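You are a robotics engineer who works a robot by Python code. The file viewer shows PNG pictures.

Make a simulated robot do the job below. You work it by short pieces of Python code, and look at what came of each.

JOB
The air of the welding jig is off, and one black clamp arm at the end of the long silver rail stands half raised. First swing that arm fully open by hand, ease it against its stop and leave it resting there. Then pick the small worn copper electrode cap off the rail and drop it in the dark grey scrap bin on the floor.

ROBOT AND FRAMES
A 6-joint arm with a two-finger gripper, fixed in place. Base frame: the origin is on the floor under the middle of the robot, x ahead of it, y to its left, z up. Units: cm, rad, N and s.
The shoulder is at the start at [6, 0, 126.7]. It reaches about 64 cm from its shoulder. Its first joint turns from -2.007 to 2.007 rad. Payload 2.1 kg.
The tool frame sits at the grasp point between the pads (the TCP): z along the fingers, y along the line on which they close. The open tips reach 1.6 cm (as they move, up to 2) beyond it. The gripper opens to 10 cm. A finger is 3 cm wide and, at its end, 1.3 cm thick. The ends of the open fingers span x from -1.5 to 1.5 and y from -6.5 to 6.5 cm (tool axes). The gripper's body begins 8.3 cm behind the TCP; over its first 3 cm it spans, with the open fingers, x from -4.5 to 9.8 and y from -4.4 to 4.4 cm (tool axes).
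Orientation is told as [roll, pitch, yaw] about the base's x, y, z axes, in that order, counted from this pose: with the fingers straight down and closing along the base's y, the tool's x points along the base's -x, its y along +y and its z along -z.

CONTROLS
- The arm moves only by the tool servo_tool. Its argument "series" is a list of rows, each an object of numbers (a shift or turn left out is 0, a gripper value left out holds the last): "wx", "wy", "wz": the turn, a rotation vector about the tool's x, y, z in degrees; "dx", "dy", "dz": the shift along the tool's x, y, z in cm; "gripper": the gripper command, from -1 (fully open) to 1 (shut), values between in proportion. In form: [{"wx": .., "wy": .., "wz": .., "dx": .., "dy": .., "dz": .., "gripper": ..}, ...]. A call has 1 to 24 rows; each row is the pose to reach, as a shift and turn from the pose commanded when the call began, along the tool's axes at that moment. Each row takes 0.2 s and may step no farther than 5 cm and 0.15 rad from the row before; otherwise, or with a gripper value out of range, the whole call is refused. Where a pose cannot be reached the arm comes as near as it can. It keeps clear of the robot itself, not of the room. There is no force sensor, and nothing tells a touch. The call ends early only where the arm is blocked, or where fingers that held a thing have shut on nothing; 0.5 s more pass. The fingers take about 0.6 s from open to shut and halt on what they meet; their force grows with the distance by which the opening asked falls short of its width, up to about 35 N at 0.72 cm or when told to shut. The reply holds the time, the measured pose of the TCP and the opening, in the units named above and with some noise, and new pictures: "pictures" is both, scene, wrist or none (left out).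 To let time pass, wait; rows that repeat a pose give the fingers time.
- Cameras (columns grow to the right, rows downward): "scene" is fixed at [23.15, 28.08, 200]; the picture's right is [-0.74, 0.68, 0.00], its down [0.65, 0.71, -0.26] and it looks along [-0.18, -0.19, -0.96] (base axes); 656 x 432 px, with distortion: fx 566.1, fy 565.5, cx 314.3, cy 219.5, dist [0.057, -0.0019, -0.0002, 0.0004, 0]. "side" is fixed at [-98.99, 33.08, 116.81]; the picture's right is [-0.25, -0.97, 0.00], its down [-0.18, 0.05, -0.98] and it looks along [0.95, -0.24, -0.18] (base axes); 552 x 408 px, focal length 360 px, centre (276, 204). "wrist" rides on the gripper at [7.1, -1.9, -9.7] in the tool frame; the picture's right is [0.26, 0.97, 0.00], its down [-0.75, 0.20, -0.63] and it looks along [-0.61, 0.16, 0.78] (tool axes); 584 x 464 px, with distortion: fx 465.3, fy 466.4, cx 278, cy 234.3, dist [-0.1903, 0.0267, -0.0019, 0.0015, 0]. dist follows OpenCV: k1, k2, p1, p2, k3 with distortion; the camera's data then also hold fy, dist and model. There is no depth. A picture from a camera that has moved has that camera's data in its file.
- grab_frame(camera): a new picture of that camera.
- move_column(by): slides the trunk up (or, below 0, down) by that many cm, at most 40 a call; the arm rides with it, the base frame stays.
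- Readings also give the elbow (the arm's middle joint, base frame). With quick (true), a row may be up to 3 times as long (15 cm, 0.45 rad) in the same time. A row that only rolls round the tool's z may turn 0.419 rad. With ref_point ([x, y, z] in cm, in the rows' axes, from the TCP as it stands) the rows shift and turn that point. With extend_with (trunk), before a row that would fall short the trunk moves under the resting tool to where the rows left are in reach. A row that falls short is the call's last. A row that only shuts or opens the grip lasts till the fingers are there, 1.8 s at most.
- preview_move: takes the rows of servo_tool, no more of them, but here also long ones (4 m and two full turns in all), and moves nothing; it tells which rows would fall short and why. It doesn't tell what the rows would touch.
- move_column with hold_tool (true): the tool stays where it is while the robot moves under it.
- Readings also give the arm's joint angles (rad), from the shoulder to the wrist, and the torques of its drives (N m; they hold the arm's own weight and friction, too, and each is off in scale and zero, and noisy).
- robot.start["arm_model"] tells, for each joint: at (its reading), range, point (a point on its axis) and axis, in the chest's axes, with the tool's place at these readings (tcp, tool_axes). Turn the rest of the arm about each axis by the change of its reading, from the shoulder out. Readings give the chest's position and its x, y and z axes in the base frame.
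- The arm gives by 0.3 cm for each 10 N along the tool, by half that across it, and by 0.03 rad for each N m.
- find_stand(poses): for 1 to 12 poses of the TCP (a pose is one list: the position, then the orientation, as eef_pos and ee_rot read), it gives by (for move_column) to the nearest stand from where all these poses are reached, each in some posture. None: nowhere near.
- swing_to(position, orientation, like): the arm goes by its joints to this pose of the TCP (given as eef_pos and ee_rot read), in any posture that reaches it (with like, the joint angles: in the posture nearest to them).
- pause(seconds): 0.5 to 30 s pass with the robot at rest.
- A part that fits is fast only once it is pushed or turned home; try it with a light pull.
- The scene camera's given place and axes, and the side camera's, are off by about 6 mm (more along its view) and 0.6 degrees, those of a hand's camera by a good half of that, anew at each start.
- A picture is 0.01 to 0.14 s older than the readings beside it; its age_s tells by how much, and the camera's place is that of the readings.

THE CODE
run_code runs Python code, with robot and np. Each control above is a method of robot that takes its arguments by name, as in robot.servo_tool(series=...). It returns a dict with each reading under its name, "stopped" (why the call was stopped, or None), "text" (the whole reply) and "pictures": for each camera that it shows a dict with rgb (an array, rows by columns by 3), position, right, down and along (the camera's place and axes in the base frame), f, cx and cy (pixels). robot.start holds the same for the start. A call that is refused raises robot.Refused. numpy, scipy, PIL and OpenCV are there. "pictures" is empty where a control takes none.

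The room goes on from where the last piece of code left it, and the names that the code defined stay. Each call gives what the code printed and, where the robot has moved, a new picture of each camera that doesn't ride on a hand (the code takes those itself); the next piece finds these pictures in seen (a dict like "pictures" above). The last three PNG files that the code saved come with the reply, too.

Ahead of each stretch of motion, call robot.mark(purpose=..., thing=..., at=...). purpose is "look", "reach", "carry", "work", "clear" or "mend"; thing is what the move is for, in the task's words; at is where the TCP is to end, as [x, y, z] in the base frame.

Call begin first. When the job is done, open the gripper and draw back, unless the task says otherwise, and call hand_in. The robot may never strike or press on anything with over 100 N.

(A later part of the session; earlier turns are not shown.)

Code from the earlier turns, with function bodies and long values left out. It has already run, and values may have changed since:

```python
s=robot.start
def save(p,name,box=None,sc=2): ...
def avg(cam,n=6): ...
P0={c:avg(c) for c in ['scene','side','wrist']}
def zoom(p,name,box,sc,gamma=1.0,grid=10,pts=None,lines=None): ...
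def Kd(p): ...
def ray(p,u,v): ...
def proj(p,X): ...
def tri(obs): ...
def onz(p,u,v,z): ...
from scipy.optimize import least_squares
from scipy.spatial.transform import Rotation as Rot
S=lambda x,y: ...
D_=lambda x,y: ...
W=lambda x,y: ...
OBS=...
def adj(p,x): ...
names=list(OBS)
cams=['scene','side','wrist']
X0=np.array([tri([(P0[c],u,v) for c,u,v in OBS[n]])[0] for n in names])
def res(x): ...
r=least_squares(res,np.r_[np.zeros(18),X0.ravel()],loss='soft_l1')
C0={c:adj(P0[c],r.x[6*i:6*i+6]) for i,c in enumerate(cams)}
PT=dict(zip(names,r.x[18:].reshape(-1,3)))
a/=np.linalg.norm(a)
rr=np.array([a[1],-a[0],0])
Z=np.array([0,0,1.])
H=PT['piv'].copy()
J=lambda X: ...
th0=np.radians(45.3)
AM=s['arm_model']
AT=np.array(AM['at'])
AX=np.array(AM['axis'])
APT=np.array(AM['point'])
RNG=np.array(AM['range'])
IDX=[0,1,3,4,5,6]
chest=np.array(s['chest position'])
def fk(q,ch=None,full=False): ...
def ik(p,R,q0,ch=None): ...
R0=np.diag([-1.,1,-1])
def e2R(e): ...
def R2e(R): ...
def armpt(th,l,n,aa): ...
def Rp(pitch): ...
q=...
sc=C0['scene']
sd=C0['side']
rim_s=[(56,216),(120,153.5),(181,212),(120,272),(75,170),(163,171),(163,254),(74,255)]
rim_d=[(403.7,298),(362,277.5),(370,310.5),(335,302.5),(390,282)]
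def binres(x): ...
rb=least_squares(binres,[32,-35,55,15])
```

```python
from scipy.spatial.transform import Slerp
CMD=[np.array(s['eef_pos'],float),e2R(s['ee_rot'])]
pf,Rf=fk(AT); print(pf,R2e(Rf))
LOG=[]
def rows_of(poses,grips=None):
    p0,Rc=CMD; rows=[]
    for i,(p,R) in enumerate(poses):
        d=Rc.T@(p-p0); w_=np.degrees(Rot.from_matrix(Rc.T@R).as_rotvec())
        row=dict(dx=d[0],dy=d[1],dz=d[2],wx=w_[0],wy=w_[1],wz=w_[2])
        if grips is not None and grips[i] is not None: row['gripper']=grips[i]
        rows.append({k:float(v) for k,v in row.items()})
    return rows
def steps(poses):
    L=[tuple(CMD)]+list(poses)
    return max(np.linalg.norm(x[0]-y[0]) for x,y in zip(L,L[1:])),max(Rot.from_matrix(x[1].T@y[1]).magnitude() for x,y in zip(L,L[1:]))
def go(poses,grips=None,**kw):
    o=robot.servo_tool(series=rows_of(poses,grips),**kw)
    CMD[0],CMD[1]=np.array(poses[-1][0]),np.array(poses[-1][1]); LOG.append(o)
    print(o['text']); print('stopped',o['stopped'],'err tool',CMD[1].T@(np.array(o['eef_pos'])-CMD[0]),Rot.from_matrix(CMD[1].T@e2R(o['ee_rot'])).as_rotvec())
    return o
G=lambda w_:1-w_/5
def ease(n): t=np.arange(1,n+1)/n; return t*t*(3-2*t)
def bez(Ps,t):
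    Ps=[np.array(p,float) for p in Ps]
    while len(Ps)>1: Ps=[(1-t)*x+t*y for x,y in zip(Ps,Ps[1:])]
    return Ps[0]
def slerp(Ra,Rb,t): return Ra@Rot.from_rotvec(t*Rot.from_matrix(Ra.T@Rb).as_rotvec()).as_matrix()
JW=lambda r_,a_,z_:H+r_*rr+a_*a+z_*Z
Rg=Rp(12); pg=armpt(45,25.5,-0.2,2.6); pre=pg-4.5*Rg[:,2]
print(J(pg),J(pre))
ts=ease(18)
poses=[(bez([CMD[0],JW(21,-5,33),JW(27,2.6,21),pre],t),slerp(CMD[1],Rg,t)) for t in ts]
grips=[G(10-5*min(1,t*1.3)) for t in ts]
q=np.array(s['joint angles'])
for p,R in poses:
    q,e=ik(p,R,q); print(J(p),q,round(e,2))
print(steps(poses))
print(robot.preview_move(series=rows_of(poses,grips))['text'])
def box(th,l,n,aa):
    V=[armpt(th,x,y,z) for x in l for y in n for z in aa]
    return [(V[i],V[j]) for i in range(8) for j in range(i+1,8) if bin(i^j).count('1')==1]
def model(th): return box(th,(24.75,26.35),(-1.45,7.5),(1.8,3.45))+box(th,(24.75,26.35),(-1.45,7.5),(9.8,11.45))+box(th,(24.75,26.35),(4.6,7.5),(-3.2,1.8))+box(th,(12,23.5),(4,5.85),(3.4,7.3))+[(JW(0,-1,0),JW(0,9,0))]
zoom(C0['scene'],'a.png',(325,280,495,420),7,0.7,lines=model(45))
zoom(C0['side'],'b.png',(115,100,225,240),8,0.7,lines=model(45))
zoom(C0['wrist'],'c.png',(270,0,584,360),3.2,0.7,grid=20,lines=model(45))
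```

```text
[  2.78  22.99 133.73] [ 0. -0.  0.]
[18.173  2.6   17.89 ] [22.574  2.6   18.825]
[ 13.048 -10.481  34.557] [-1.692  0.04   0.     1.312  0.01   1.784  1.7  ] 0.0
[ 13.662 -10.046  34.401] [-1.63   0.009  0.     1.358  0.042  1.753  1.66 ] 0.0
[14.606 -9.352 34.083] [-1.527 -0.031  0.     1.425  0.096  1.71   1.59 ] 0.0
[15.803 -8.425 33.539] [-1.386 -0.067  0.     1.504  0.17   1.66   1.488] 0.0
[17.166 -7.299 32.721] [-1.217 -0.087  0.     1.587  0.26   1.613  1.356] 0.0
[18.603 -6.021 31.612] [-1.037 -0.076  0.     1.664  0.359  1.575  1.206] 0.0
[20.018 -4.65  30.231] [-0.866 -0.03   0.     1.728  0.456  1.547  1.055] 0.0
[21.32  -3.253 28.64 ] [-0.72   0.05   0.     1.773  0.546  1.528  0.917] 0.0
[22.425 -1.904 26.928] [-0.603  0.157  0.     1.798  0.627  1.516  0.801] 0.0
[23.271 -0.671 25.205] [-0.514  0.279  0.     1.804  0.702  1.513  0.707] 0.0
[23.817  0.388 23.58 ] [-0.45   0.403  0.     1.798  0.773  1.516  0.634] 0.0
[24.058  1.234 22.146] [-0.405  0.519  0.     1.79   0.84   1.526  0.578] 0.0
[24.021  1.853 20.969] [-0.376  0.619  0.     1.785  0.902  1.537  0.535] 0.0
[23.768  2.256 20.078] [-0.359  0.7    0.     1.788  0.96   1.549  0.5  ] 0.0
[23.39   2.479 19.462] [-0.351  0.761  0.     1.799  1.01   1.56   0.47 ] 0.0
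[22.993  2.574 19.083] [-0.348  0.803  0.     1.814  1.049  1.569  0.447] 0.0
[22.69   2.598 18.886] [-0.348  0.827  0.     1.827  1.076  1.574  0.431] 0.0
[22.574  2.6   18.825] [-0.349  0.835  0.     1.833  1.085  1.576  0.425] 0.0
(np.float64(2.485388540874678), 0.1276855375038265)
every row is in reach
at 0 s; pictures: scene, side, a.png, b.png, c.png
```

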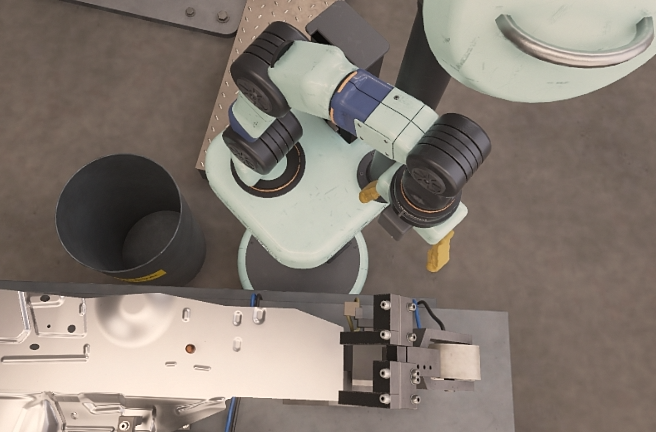

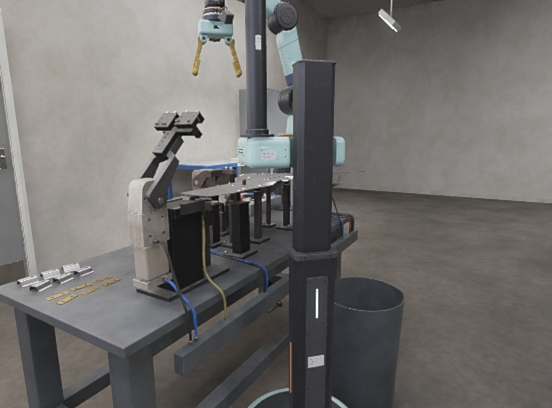

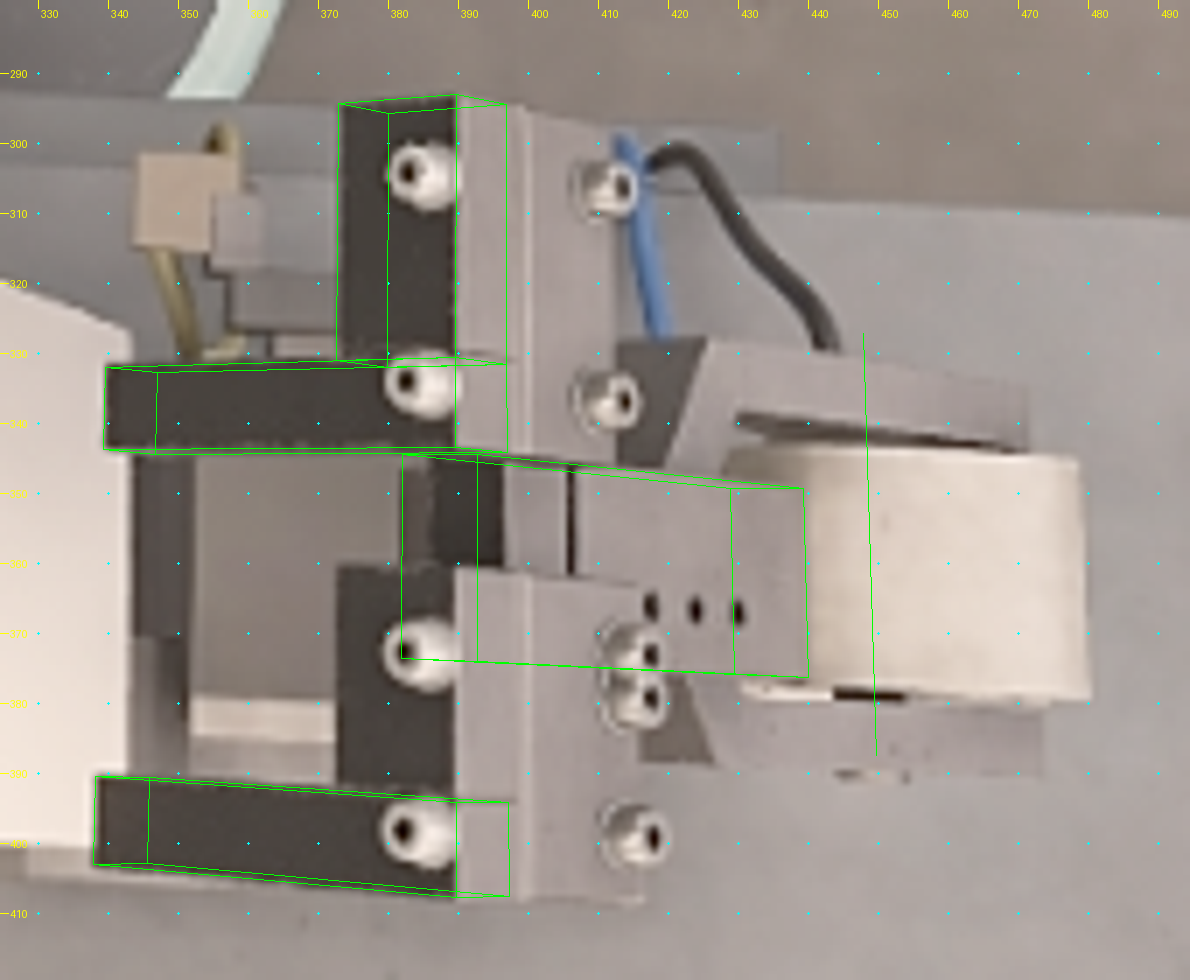

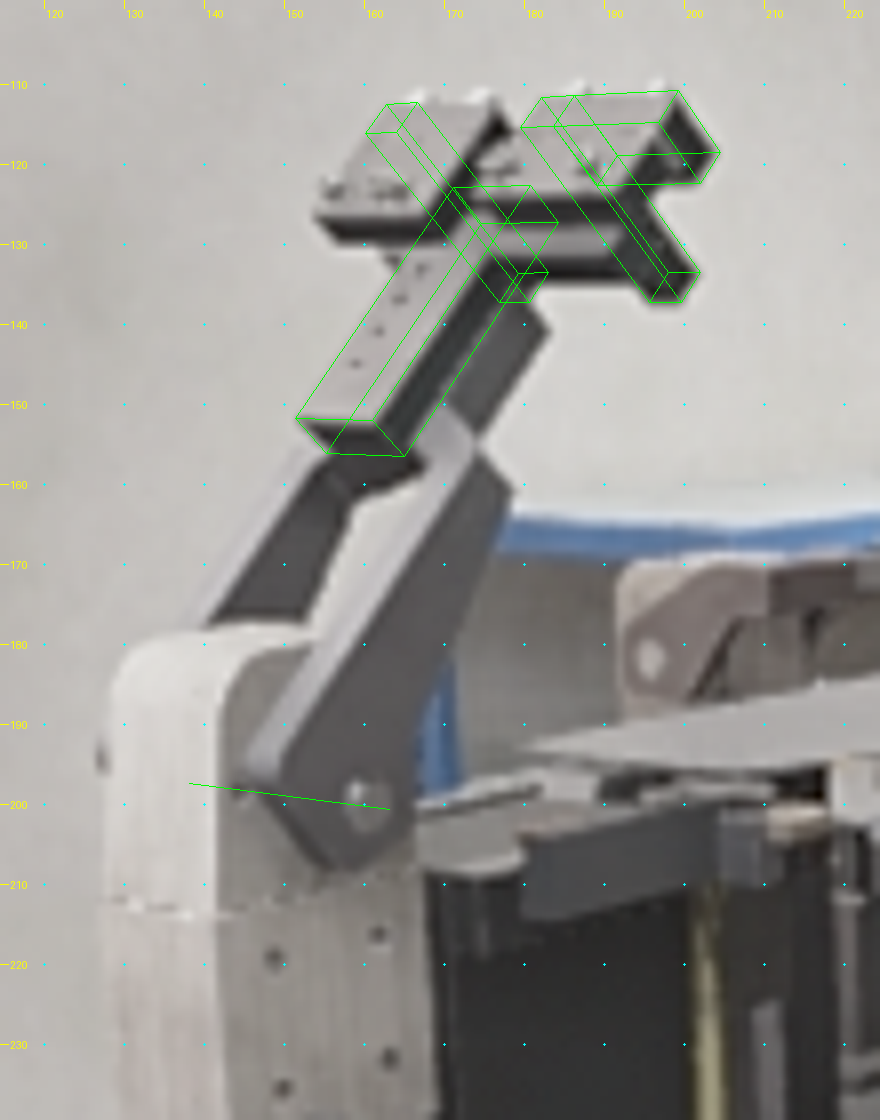

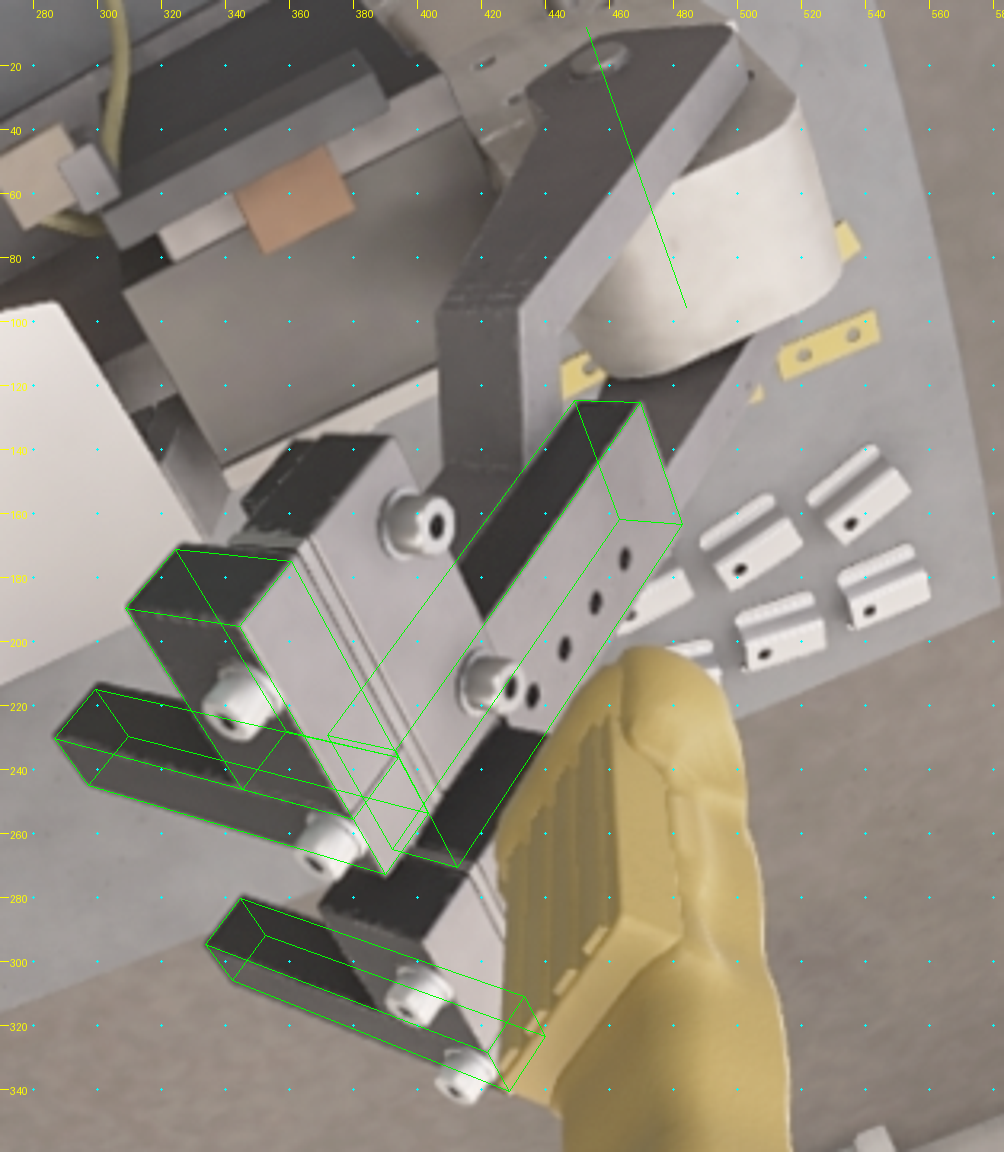

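```python
robot.mark(purpose='reach',thing='black clamp arm',at=pg.round(1).tolist())
o=go(poses,grips)
P1={c:avg(c,4) for c in cams}
CA={c:r.x[6*i:6*i+6].copy() for i,c in enumerate(cams)}
zoom(P1['wrist'],'c.png',(0,0,584,464),2,0.7,grid=20,lines=model(45))
zoom(adj(P1['scene'],CA['scene']),'a.png',(240,280,495,420),4,0.7,lines=model(45),pts=[o['eef_pos']])
```

```text
clock: 3.9
eef_pos: [18.85, 25.43, 117.87]
ee_rot: [-0.014, 1.362, -0.794]
opening: 4.85
joint angles: [-0.349, 0.838, 0.0, 1.833, 1.084, 1.578, 0.426]
joint torques: [-0.26, -6.34, -0.22, -1.18, 0.57, 1.05, -0.02]
elbow: [23.23, 6.33, 139.09]
joints allow a turn about the tool's z of: [2.443, -3.316]
trunk travel left (down, up): [-90.2, 8.8]
chest position: [0.01, 0.14, 126.65]
chest axes: [[1.0, 0.0, -0.0001], [0.0, 1.0, -0.0003], [0.0001, 0.0003, 1.0]]
stopped None err tool [-0.056 -0.148  0.042] [0.001 0.001 0.003]
at 4 s; pictures: scene, side, c.png, a.png
```

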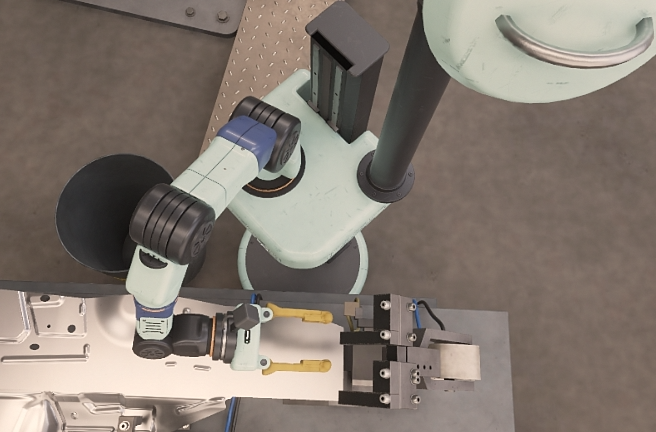

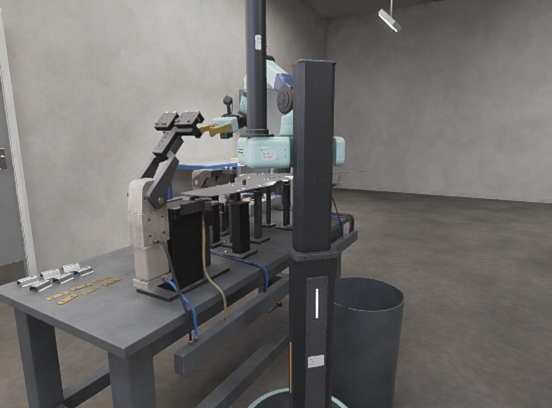

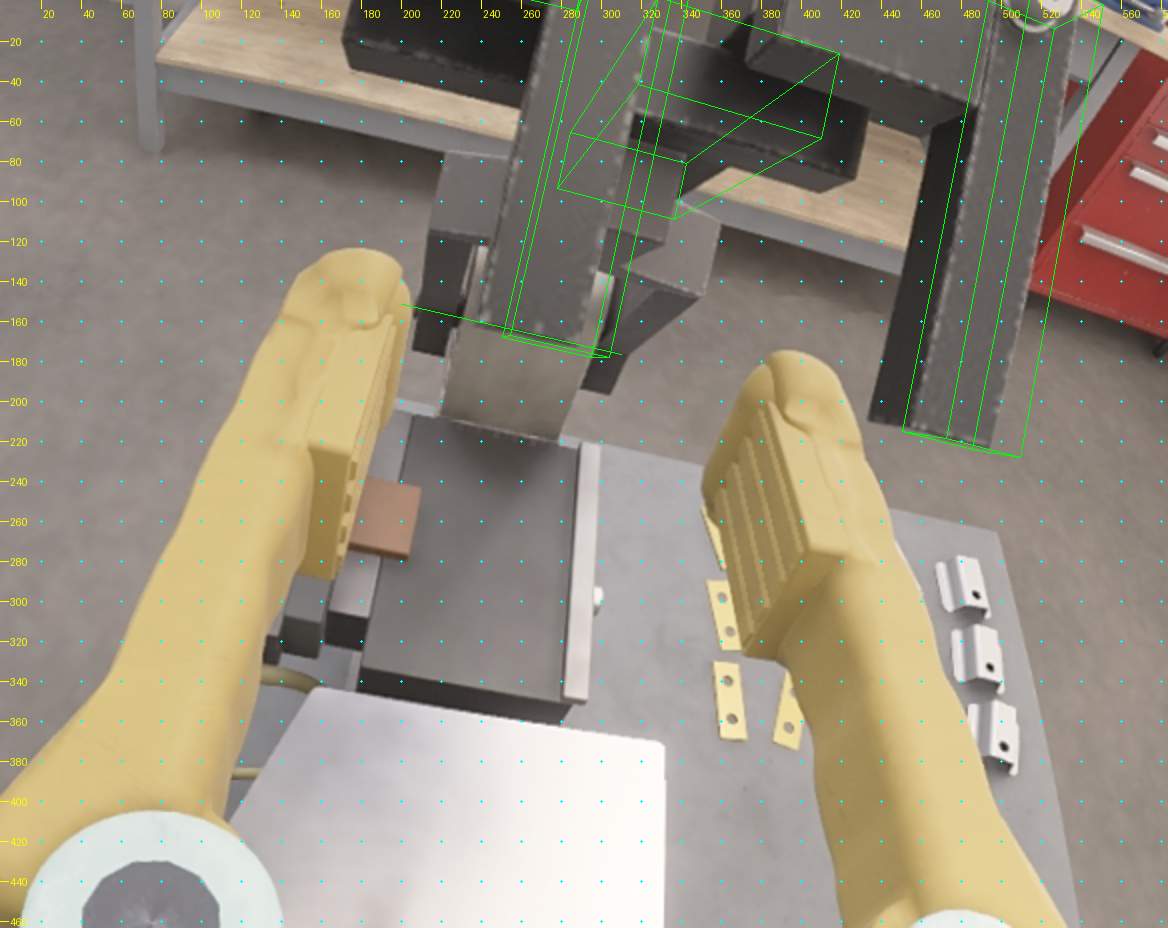

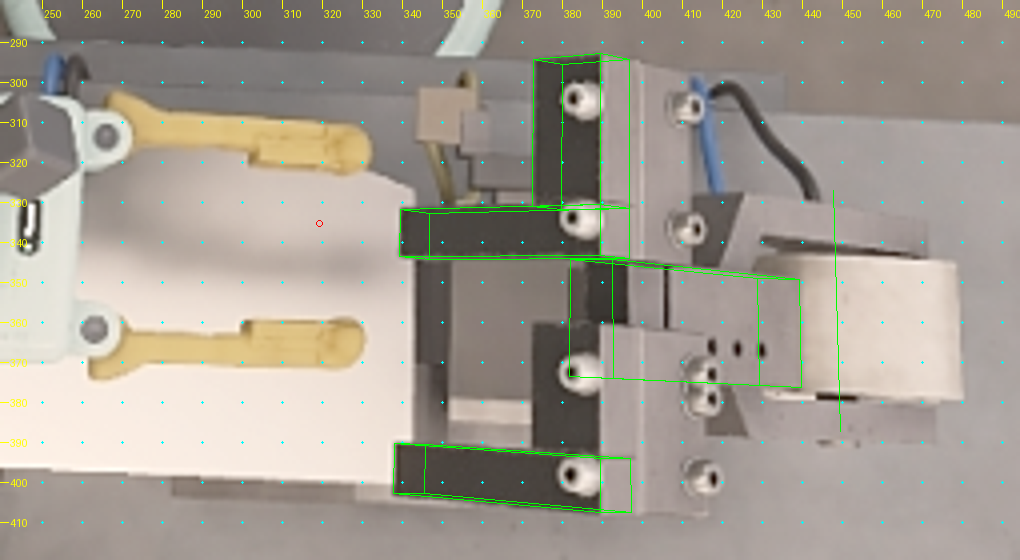

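```python
zoom(P1['wrist'],'a.png',(130,100,530,400),3,0.7,grid=20)
zoom(P1['scene'],'b.png',(245,295,365,410),9,1.2,grid=10)
zoom(P0['side'],'c.png',(185,25,250,85),14,1.2,grid=10)
for P in (P0,P1):
    print({k:v for k,v in P['wrist'].items() if k!='rgb'})
```

```text
{'position': array([ -4.48,  20.98, 143.38]), 'right': array([-0.258,  0.966, -0.001]), 'down': array([0.751, 0.201, 0.629]), 'along': array([ 0.608,  0.162, -0.777]), 'f': 465.3, 'cx': 278.0, 'cy': 234.3, 'fy': 466.4, 'dist': array([-0.19 ,  0.027, -0.002,  0.002,  0.   ]), 'model': 'radial', 'age_s': 0.123}
{'position': array([ 23.36,  18.34, 126.85]), 'right': array([0.641, 0.726, 0.25 ]), 'down': array([ 0.689, -0.399, -0.605]), 'along': array([-0.34 ,  0.56 , -0.756]), 'f': 465.3, 'cx': 278.0, 'cy': 234.3, 'fy': 466.4, 'dist': array([-0.19 ,  0.027, -0.002,  0.002,  0.   ]), 'model': 'radial', 'age_s': 0.111}
at 4 s; pictures: a.png, b.png, c.png
```

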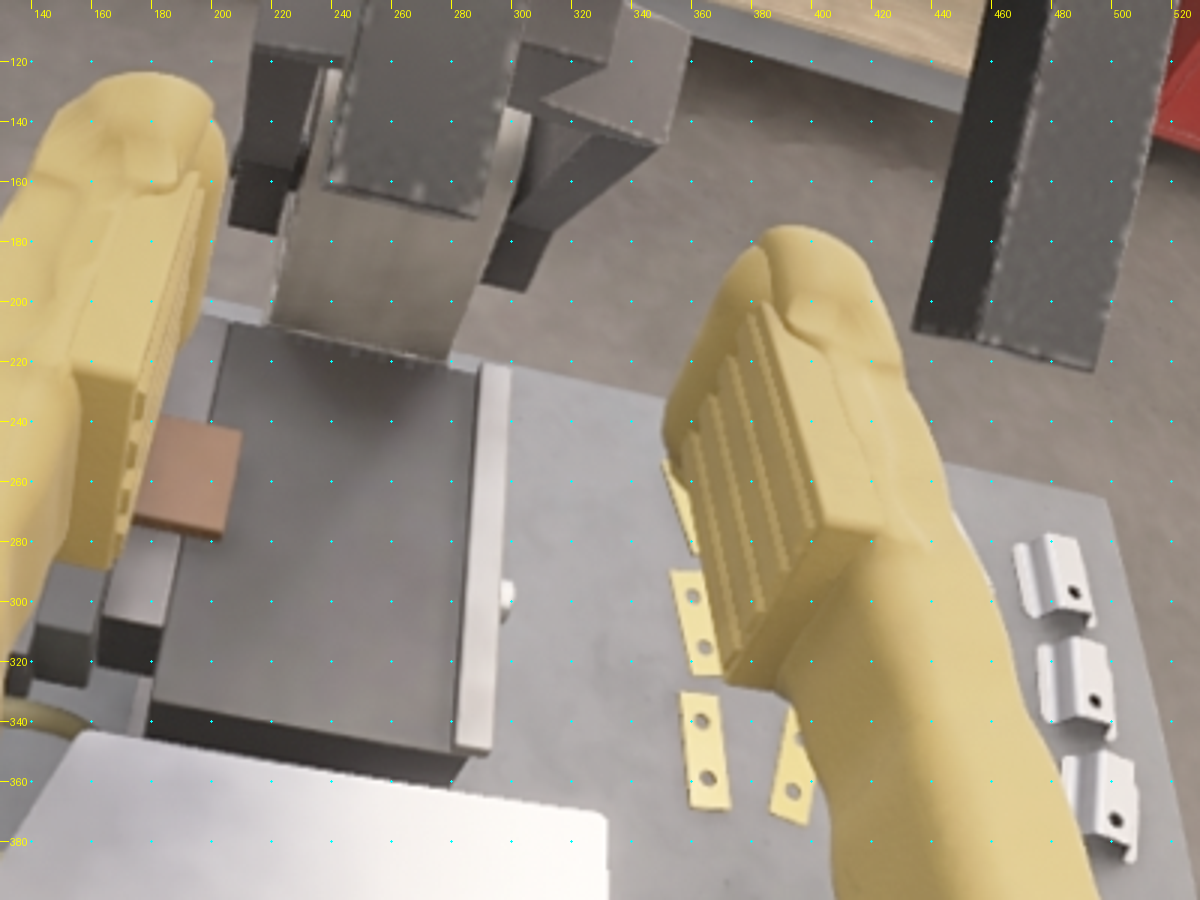

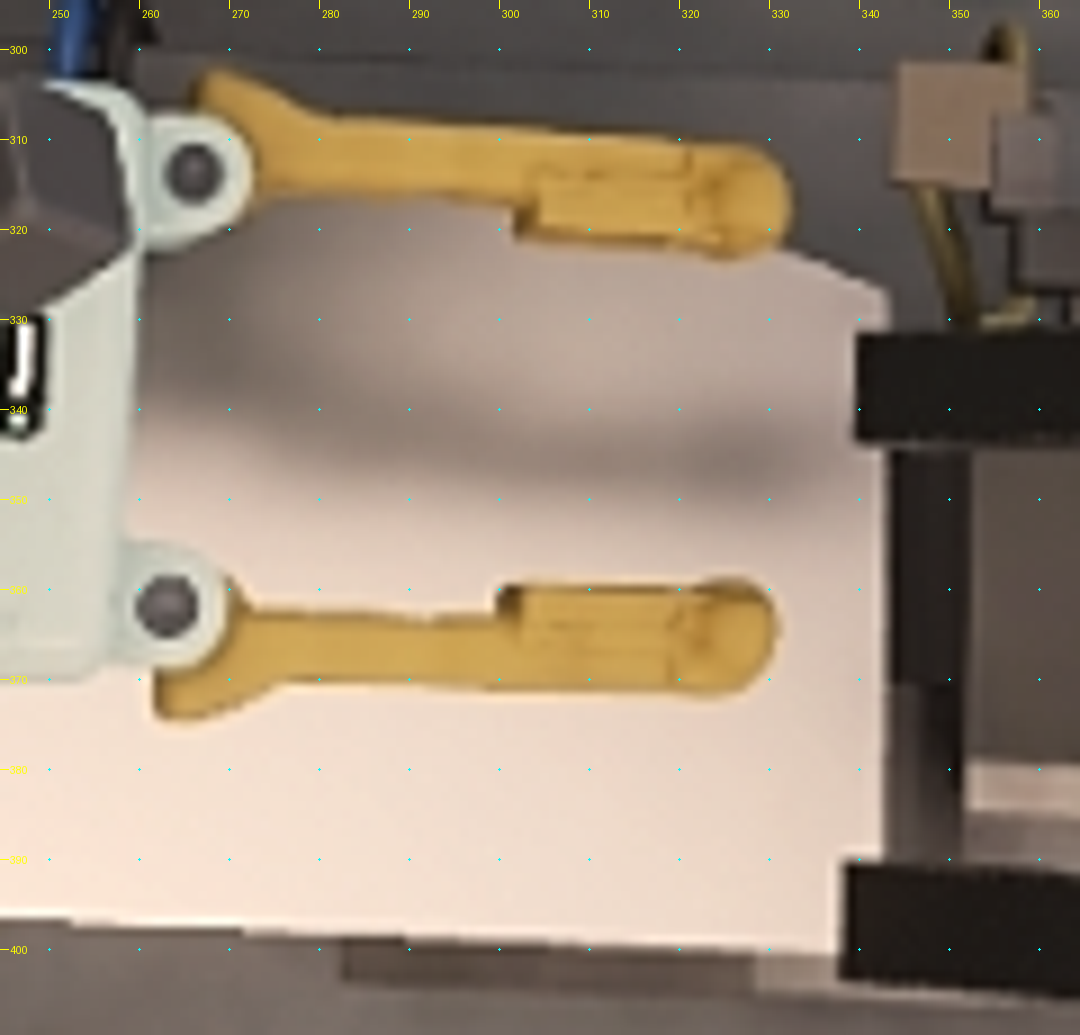

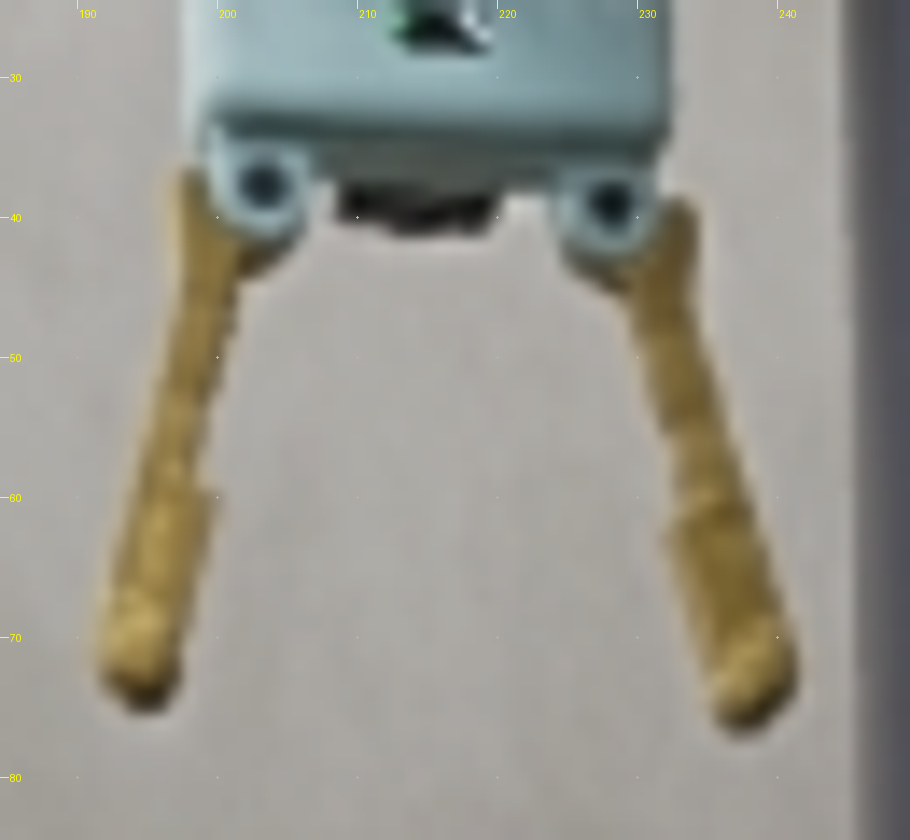

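```python
W1=lambda x,y:('wrist1',130+x/3-.5,100+y/3-.5)
S1=lambda x,y:('scene',245+x/9-.5,295+y/9-.5)
D0=lambda x,y:('side',185+x/14-.5,25+y/14-.5)
OBS['F1n'].append(W1(324,186)); OBS['F1f'].append(W1(477,218)); OBS['F2n'].append(W1(975,342)); OBS['F2f'].append(W1(1096,372))
OBS['railc'].append(W1(84,730))
OBS['railc2']=[S(127,848),W1(607,815)]
OBS['cu1']=[W(324,145),W1(158,416)]
OBS['cu2']=[W(355,208),W1(241,431)]
OBS['cu3']=[W(266,254),W1(221,532)]
del OBS['cu1']
OBS['pl1']=[W(123,293),W1(151,700)]
OBS['br1']=[W(869,610),W1(1074,592)]
OBS['br2']=[W(764,654),W1(1094,701)]
del OBS['br1'],OBS['br2']
TP={0:fk(AT),1:(np.mean([fk(np.array(o['joint angles']))[0],o['eef_pos']],0),e2R(o['ee_rot']))}
print(fk(np.array(o['joint angles']))[0],o['eef_pos'],CMD[0])
WP={'wrist':P0['wrist'],'wrist1':P1['wrist']}
def adjw(p,x):
    M=np.c_[p['right'],p['down'],p['along']]
    return adj(p,np.r_[M@x[:3],M@x[3:]])
# symmetric tool features: (feature, sign y, pose, obs)
TO=[(0,-1,1,S1(193,174)),(0,1,1,S1(167,606)),(0,1,0,D0(263,185)),(0,-1,0,D0(611,203)),(0,-1,1,('wrist1',75.3,461.5)),
    (1,-1,1,S1(538,232)),(1,1,1,S1(522,589)),(1,-1,1,W1(139,380)),(1,1,1,W1(822,524))]
names=list(OBS)
def camset(x):
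    C={'scene':adj(P0['scene'],x[:6]),'side':adj(P0['side'],x[6:12])}
    for k,p in WP.items(): C[k]=adjw(p,x[12:18])
    return C
C=camset(np.zeros(18))
X0=np.array([tri([(C[c],u,v) for c,u,v in OBS[n]])[0] for n in names])
def res2(x,show=False):
    C=camset(x); F=x[18:24].reshape(2,3); X=x[24:].reshape(-1,3); r=[]
    for n,Xi in zip(names,X):
        for c,u,v in OBS[n]:
            e=proj(C[c],Xi)-[u,v]; r+=list(e/(1.2 if c=='wrist1' else 0.5))
            if show and np.abs(e).max()>1: print(n,c,e)
    for f,sg,k,(c,u,v) in TO:
        e=proj(C[c],TP[k][0]+TP[k][1]@(F[f]*[1,sg,1]))-[u,v]; r+=list(e/(2.5 if c=='wrist1' else 0.5))
        if show: print(f,sg,k,c,e)
    for i,k in enumerate([1,1,.55]):
        r+=list(x[6*i:6*i+3]/(0.5*k))+list(x[6*i+3:6*i+6]/(0.008*k))
    return np.array(r)
r2=least_squares(res2,np.r_[np.zeros(18),[2,3.2,-7.5,1.2,2.5,-2],X0.ravel()],loss='soft_l1')
res2(r2.x,True); CX=r2.x[:18].copy(); print(CX.reshape(3,6),r2.x[18:24])
PT=dict(zip(names,r2.x[24:].reshape(-1,3)))
a=PT['B4']-PT['B1']+PT['F2f']-PT['F1n']; print(a/np.linalg.norm(a)); a[2]=0; a/=np.linalg.norm(a); rr=np.array([a[1],-a[0],0]); H=PT['piv'].copy(); print(H,np.degrees(np.arctan2(a[1],a[0])))
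for p,q in [('h1','h3'),('C7','C1'),('F1f','C3'),('F2f','C6')]:
    d=J(PT[q])-J(PT[p]); print(p,q,np.degrees(np.arctan2(d[2],d[0])))
th0=np.radians(45)
for n in names:
    j=J(PT[n]); print(n,PT[n],j,' arm: l %.2f n %.2f'%(j[0]*np.cos(th0)+j[2]*np.sin(th0),-j[0]*np.sin(th0)+j[2]*np.cos(th0)))
def cal(p,c): return adj(p,CX[:6]) if c=='scene' else adj(p,CX[6:12]) if c=='side' else adjw(p,CX[12:18])
```

```text
[ 18.909  25.484 117.896] [18.85, 25.43, 117.87] [ 18.975  25.514 117.934]
B2 side [0.205 1.128]
F1n wrist1 [ 1.353 -0.381]
F2f wrist1 [-1.744  0.105]
0 -1 1 scene [0.068 0.084]
0 1 1 scene [0.136 0.234]
0 1 0 side [-0.015 -0.266]
0 -1 0 side [-0.14  -0.015]
0 -1 1 wrist1 [0.16  0.232]
1 -1 1 scene [-0.089 -0.386]
1 1 1 scene [ 0.12  -0.262]
1 -1 1 wrist1 [-0.051  0.613]
1 1 1 wrist1 [-0.069 -0.559]
[[-0.371  0.133 -1.25   0.004  0.008 -0.004]
 [-0.1   -0.167  0.217  0.005  0.009 -0.003]
 [-0.032 -0.28  -0.233 -0.003 -0.006 -0.001]] [ 0.994  3.183 -7.446  0.885  2.669 -2.068]
[ 0.707  0.707 -0.   ]
[ 0.519 39.185 99.356] 44.98700625406661
h1 h3 44.924416874704974
C7 C1 45.149889025363386
F1f C3 135.07870581477846
F2f C6 134.7448395284613
B1 [  9.455  28.076 123.279] [14.174 -1.534 23.923]  arm: l 26.94 n 6.89
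B2 [ 12.202  30.832 123.257] [14.167  2.358 23.9  ]  arm: l 26.92 n 6.88
B3 [ 15.648  34.288 123.259] [14.159  7.238 23.903]  arm: l 26.91 n 6.89
B4 [ 17.821  36.489 123.269] [14.138 10.331 23.913]  arm: l 26.91 n 6.91
T1 [  6.185  31.12  120.773] [ 9.709 -1.694 21.417]  arm: l 22.01 n 8.28
T2 [  9.078  34.013 120.794] [ 9.709  2.397 21.438]  arm: l 22.02 n 8.29
C1 [  7.718  27.736 123.035] [13.187 -3.002 23.679]  arm: l 26.07 n 7.42
C2 [  9.114  26.28  121.059] [15.203 -3.045 21.702]  arm: l 26.10 n 4.60
C3 [ 12.384  32.397 123.059] [13.189  3.593 23.703]  arm: l 26.09 n 7.43
C4 [ 13.919  33.873 123.11 ] [13.23   5.722 23.754]  arm: l 26.15 n 7.44
C5 [ 15.286  32.486 121.065] [15.177  5.708 21.709]  arm: l 26.08 n 4.62
C6 [ 18.027  37.947 123.136] [13.253 11.508 23.78 ]  arm: l 26.19 n 7.44
C7 [  5.26   30.081 119.621] [ 9.79  -3.083 20.264]  arm: l 21.25 n 7.41
C8 [ 15.143  40.945 118.986] [ 9.093 11.588 19.63 ]  arm: l 20.31 n 7.45
F1n [ 15.596  26.711 116.817] [19.481  1.845 17.461]  arm: l 26.12 n -1.43
F1f [ 16.758  27.917 116.815] [19.45   3.519 17.459]  arm: l 26.10 n -1.41
F2n [ 21.2    32.341 116.779] [19.461  9.789 17.423]  arm: l 26.08 n -1.44
F2f [ 22.398  33.459 116.817] [19.517 11.426 17.46 ]  arm: l 26.15 n -1.45
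h1 [  9.152  39.134 113.761] [ 6.139  6.07  14.404]  arm: l 14.53 n 5.84
h2 [  9.926  38.366 114.852] [ 7.23   6.074 15.496]  arm: l 16.07 n 5.84
h3 [ 10.687  37.579 115.94 ] [ 8.324  6.056 16.584]  arm: l 17.61 n 5.84
piv [ 0.519 39.185 99.356] [0. 0. 0.]  arm: l 0.00 n 0.00
fork [  4.962  35.086 111.038] [ 6.04   0.244 11.681]  arm: l 12.53 n 3.99
forkb [  6.161  33.886 109.362] [ 7.736  0.244 10.006]  arm: l 12.55 n 1.60
forkr [ -1.824  41.846 101.081] [-3.538  0.224  1.725]  arm: l -1.28 n 3.72
barn [  5.963  38.554 111.885] [ 4.295  3.404 12.529]  arm: l 11.90 n 5.82
barf [  8.669  41.291 111.789] [ 4.272  7.254 12.433]  arm: l 11.81 n 5.77
cap [34.758 11.041 98.811] [44.11   4.32  -0.545]  arm: l 30.81 n -31.58
railc [12.881 26.201 98.174] [17.922 -0.436 -1.182]  arm: l 11.84 n -13.51
railc2 [21.373 34.996 97.986] [17.705 11.788 -1.37 ]  arm: l 11.55 n -13.49
cu2 [ 7.57  34.566 97.234] [ 8.251  1.722 -2.122]  arm: l 4.33 n -7.33
cu3 [ 9.839 32.363 97.146] [11.414  1.768 -2.21 ]  arm: l 6.51 n -9.63
pl1 [12.548 28.403 96.641] [16.129  0.885 -2.715]  arm: l 9.49 n -13.32
at 4 s; pictures: none, as the robot has not moved
```

```python
CMD[0]=CMD[0]+np.array([-0.06,-0.04,-0.03])
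LG,NG,AG,TIP=25.3,0.6,2.68,0.9
def gp(th,pit):
    R=Rp(pit); return armpt(th,LG,NG,AG)-TIP*R[:,2],R
def model(th): return box(th,(24.5,26.1),(-1.43,7.43),(1.85,3.52))+box(th,(24.5,26.1),(-1.43,7.43),(9.8,11.45))+box(th,(24.5,26.1),(4.6,7.43),(-3.03,1.85))+box(th,(11.85,22.3),(4,5.83),(3.4,7.28))+[(JW(0,-1,0),JW(0,9,0))]
pg,Rg=gp(45,12); print(pg,J(CMD[0]),J(pg))
robot.mark(purpose='reach',thing='black clamp arm',at=pg.round(1).tolist())
ts=ease(6)
poses=[(bez([CMD[0],pg-2*Rg[:,2],pg],t),slerp(CMD[1],Rg,t)) for t in ts]+[(pg,Rg)]
grips=[G(5-1.2*t) for t in ts]+[1]
o=go(poses,grips)
P2={c:avg(c,3) for c in cams}
zoom(cal(P2['wrist'],'wrist'),'c.png',(0,0,584,464),2,0.7,grid=20,lines=model(45))
zoom(cal(P2['scene'],'scene'),'a.png',(270,280,495,420),5,0.7,lines=model(45),pts=[o['eef_pos']])
zoom(cal(P2['side'],'side'),'b.png',(135,90,245,170),9,0.7,lines=model(45),pts=[o['eef_pos']])
```

```text
[ 15.384  28.104 117.857] [22.702  3.318 18.547] [18.346  2.68  18.501]
clock: 6.2
eef_pos: [15.5, 28.17, 117.8]
ee_rot: [0.013, 1.361, -0.771]
opening: 1.78
joint angles: [-0.482, 0.78, 0.0, 1.983, 1.216, 1.485, 0.36]
joint torques: [-0.06, -6.13, -0.14, -0.96, 0.46, 1.07, -0.04]
elbow: [21.55, 7.98, 140.08]
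joints allow a turn about the tool's z of: [2.618, -3.316]
trunk travel left (down, up): [-90.2, 8.8]
chest position: [0.01, 0.14, 126.65]
chest axes: [[1.0, 0.0, 0.0], [0.0, 1.0, -0.0003], [0.0, 0.0003, 1.0]]
stopped None err tool [-0.064  0.129 -0.022] [ 0.001 -0.    -0.003]
at 6 s; pictures: scene, side, c.png, a.png, b.png
```

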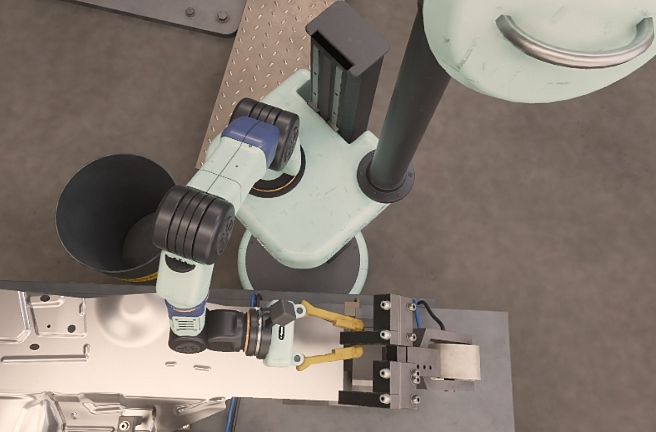

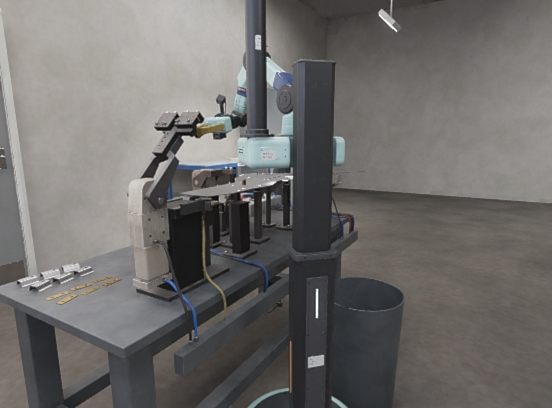

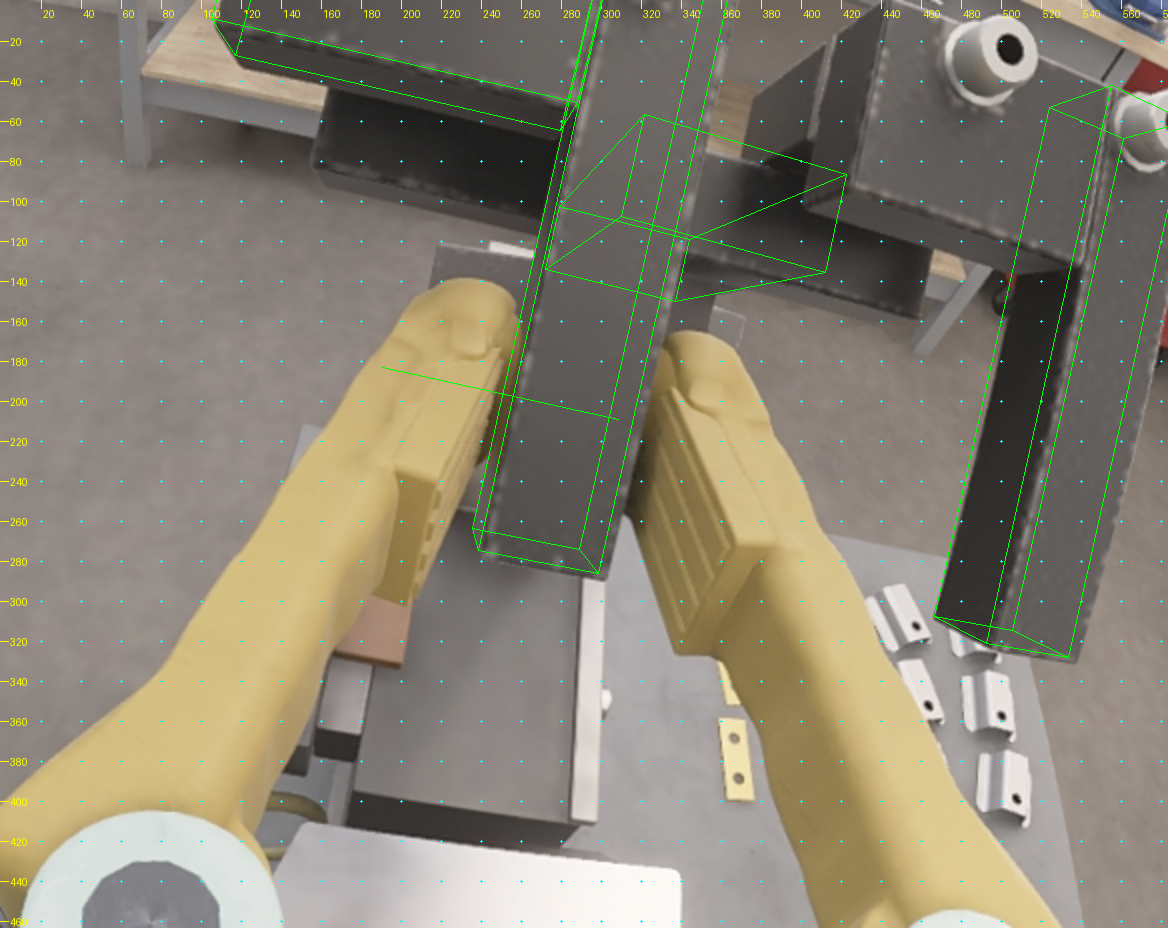

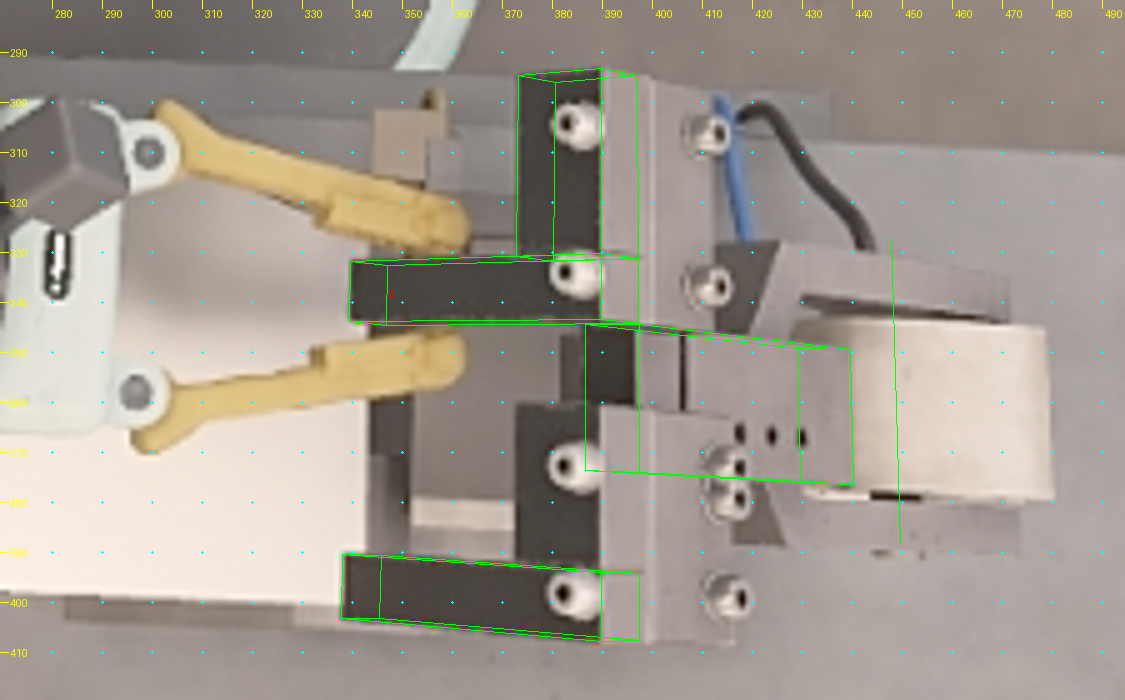

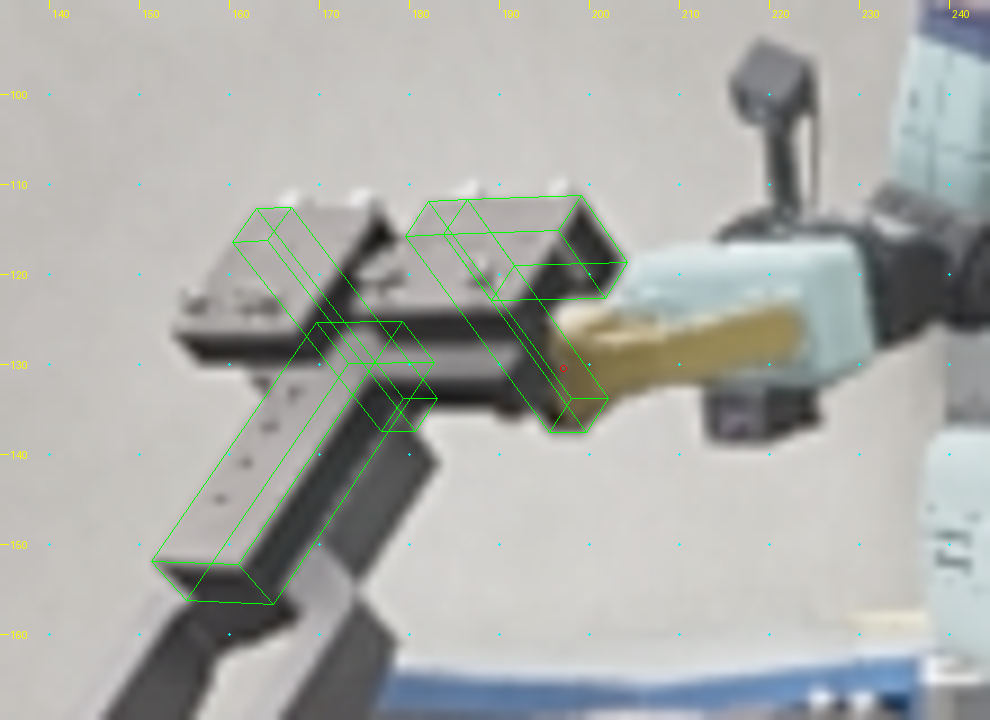

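```python
def greg(q):
    p,R,pts,axs=fk(np.array(q),full=True)
    vs=[(pts[3]-pts[1],1),(pts[5]-pts[3],3),(R[:,2]*10,5)]
    return np.array([[ (np.cross(v/100,Z)@axs[j] if j<=k else 0) for v,k in vs] for j in IDX])
FREE=[s,LOG[0],LOG[1]]
A=np.vstack([greg(d['joint angles']) for d in FREE]); b=np.concatenate([np.array(d['joint torques'])[IDX] for d in FREE])
GM=np.linalg.lstsq(A,b,rcond=None)[0]; print(GM,(b-A@GM).reshape(-1,6))
def force(d,th):
    q=np.array(d['joint angles']); p,R,pts,axs=fk(q,full=True); p=p+TIP*R[:,2]
    tau=np.array(d['joint torques'])[IDX]-greg(q)@GM
    t=np.radians(th); l=rr*np.cos(t)+Z*np.sin(t); n=-rr*np.sin(t)+Z*np.cos(t)
    Jv=np.array([np.cross(axs[j],(p-pts[j])/100) for j in IDX]); Jw=axs[IDX]
    M=np.c_[Jv@n,Jv@l,Jv@a,Jw@a,Jw@R[:,0],Jw@R[:,2]]
    sg=np.array([.2,.25,.2,.07,.07,.05])
    f=np.linalg.lstsq(np.vstack([M/sg[:,None],np.diag([0,0,0,1/.5,1/.5,1/.5])]),np.r_[tau/sg,np.zeros(6)],rcond=None)[0]
    j=J(np.array(d['eef_pos'])+TIP*e2R(d['ee_rot'])[:,2])
    print('th cmd %.1f meas %.2f rad %.2f a %.2f | push(n,l,a)'%(th,np.degrees(np.arctan2(j[2],j[0])-np.arctan2(NG,LG)),np.hypot(j[0],j[2]),j[1]),f[:3].round(1),'M',f[3:].round(2),'tau',tau.round(2),'open',d['opening'])
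    return f
force(o,45)
AG=2.74
robot.mark(purpose='work',thing='black clamp arm',at=gp(75,42)[0].round(1).tolist())
poses=[gp(45+30*t,12+30*t) for t in ease(14)]
print(robot.preview_move(series=rows_of(poses))['text'])
o=go(poses); force(o,75)
def show(th):
    global PP
    PP={c:cal(avg(c,3),c) for c in cams}
    zoom(PP['wrist'],'c.png',(0,0,584,464),2,0.7,grid=20,lines=model(th))
    zoom(PP['scene'],'a.png',(380,270,656,432),4,0.7,lines=model(th))
    zoom(PP['side'],'b.png',(50,60,230,230),6,0.7,lines=model(th))
show(75)
```

```text
[28.351 14.679 12.432] [[-0.08  -0.074 -0.055  0.04  -0.019  0.01 ]
 [-0.259  0.044  0.03   0.072 -0.06  -0.02 ]
 [-0.059 -0.028  0.181  0.031 -0.067 -0.04 ]]
th cmd 45.0 meas 44.85 rad 25.29 a 2.81 | push(n,l,a) [ 0.4 -0.6 -0.8] M [-0.05 -0.24 -0.04] tau [-0.06 -0.03  0.18  0.03 -0.07 -0.04] open 1.78
every row is in reach
clock: 9.5
eef_pos: [8.0, 35.65, 124.43]
ee_rot: [-0.009, 0.824, -0.785]
opening: 1.78
joint angles: [-1.087, 0.284, 0.0, 1.806, 0.96, 1.019, 1.353]
joint torques: [-4.01, -8.6, -0.12, -7.07, 4.62, 0.54, 0.09]
elbow: [10.14, 8.06, 146.65]
joints allow a turn about the tool's z of: [1.571, -4.363]
trunk travel left (down, up): [-90.2, 8.8]
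chest position: [0.45, -0.5, 126.54]
chest axes: [[1.0, 0.0003, -0.0037], [-0.0003, 1.0, 0.0039], [0.0037, -0.0039, 1.0]]
stopped None err tool [-0.861  0.052 -0.774] [ 0.009 -0.014 -0.   ]
th cmd 75.0 meas 72.40 rad 25.48 a 2.78 | push(n,l,a) [19.9  3.8  3.5] M [0.12 0.16 0.09] tau [-4.01 -3.   -4.02  3.87  0.34  0.09] open 1.78
at 9 s; pictures: scene, side, c.png, a.png, b.png
```

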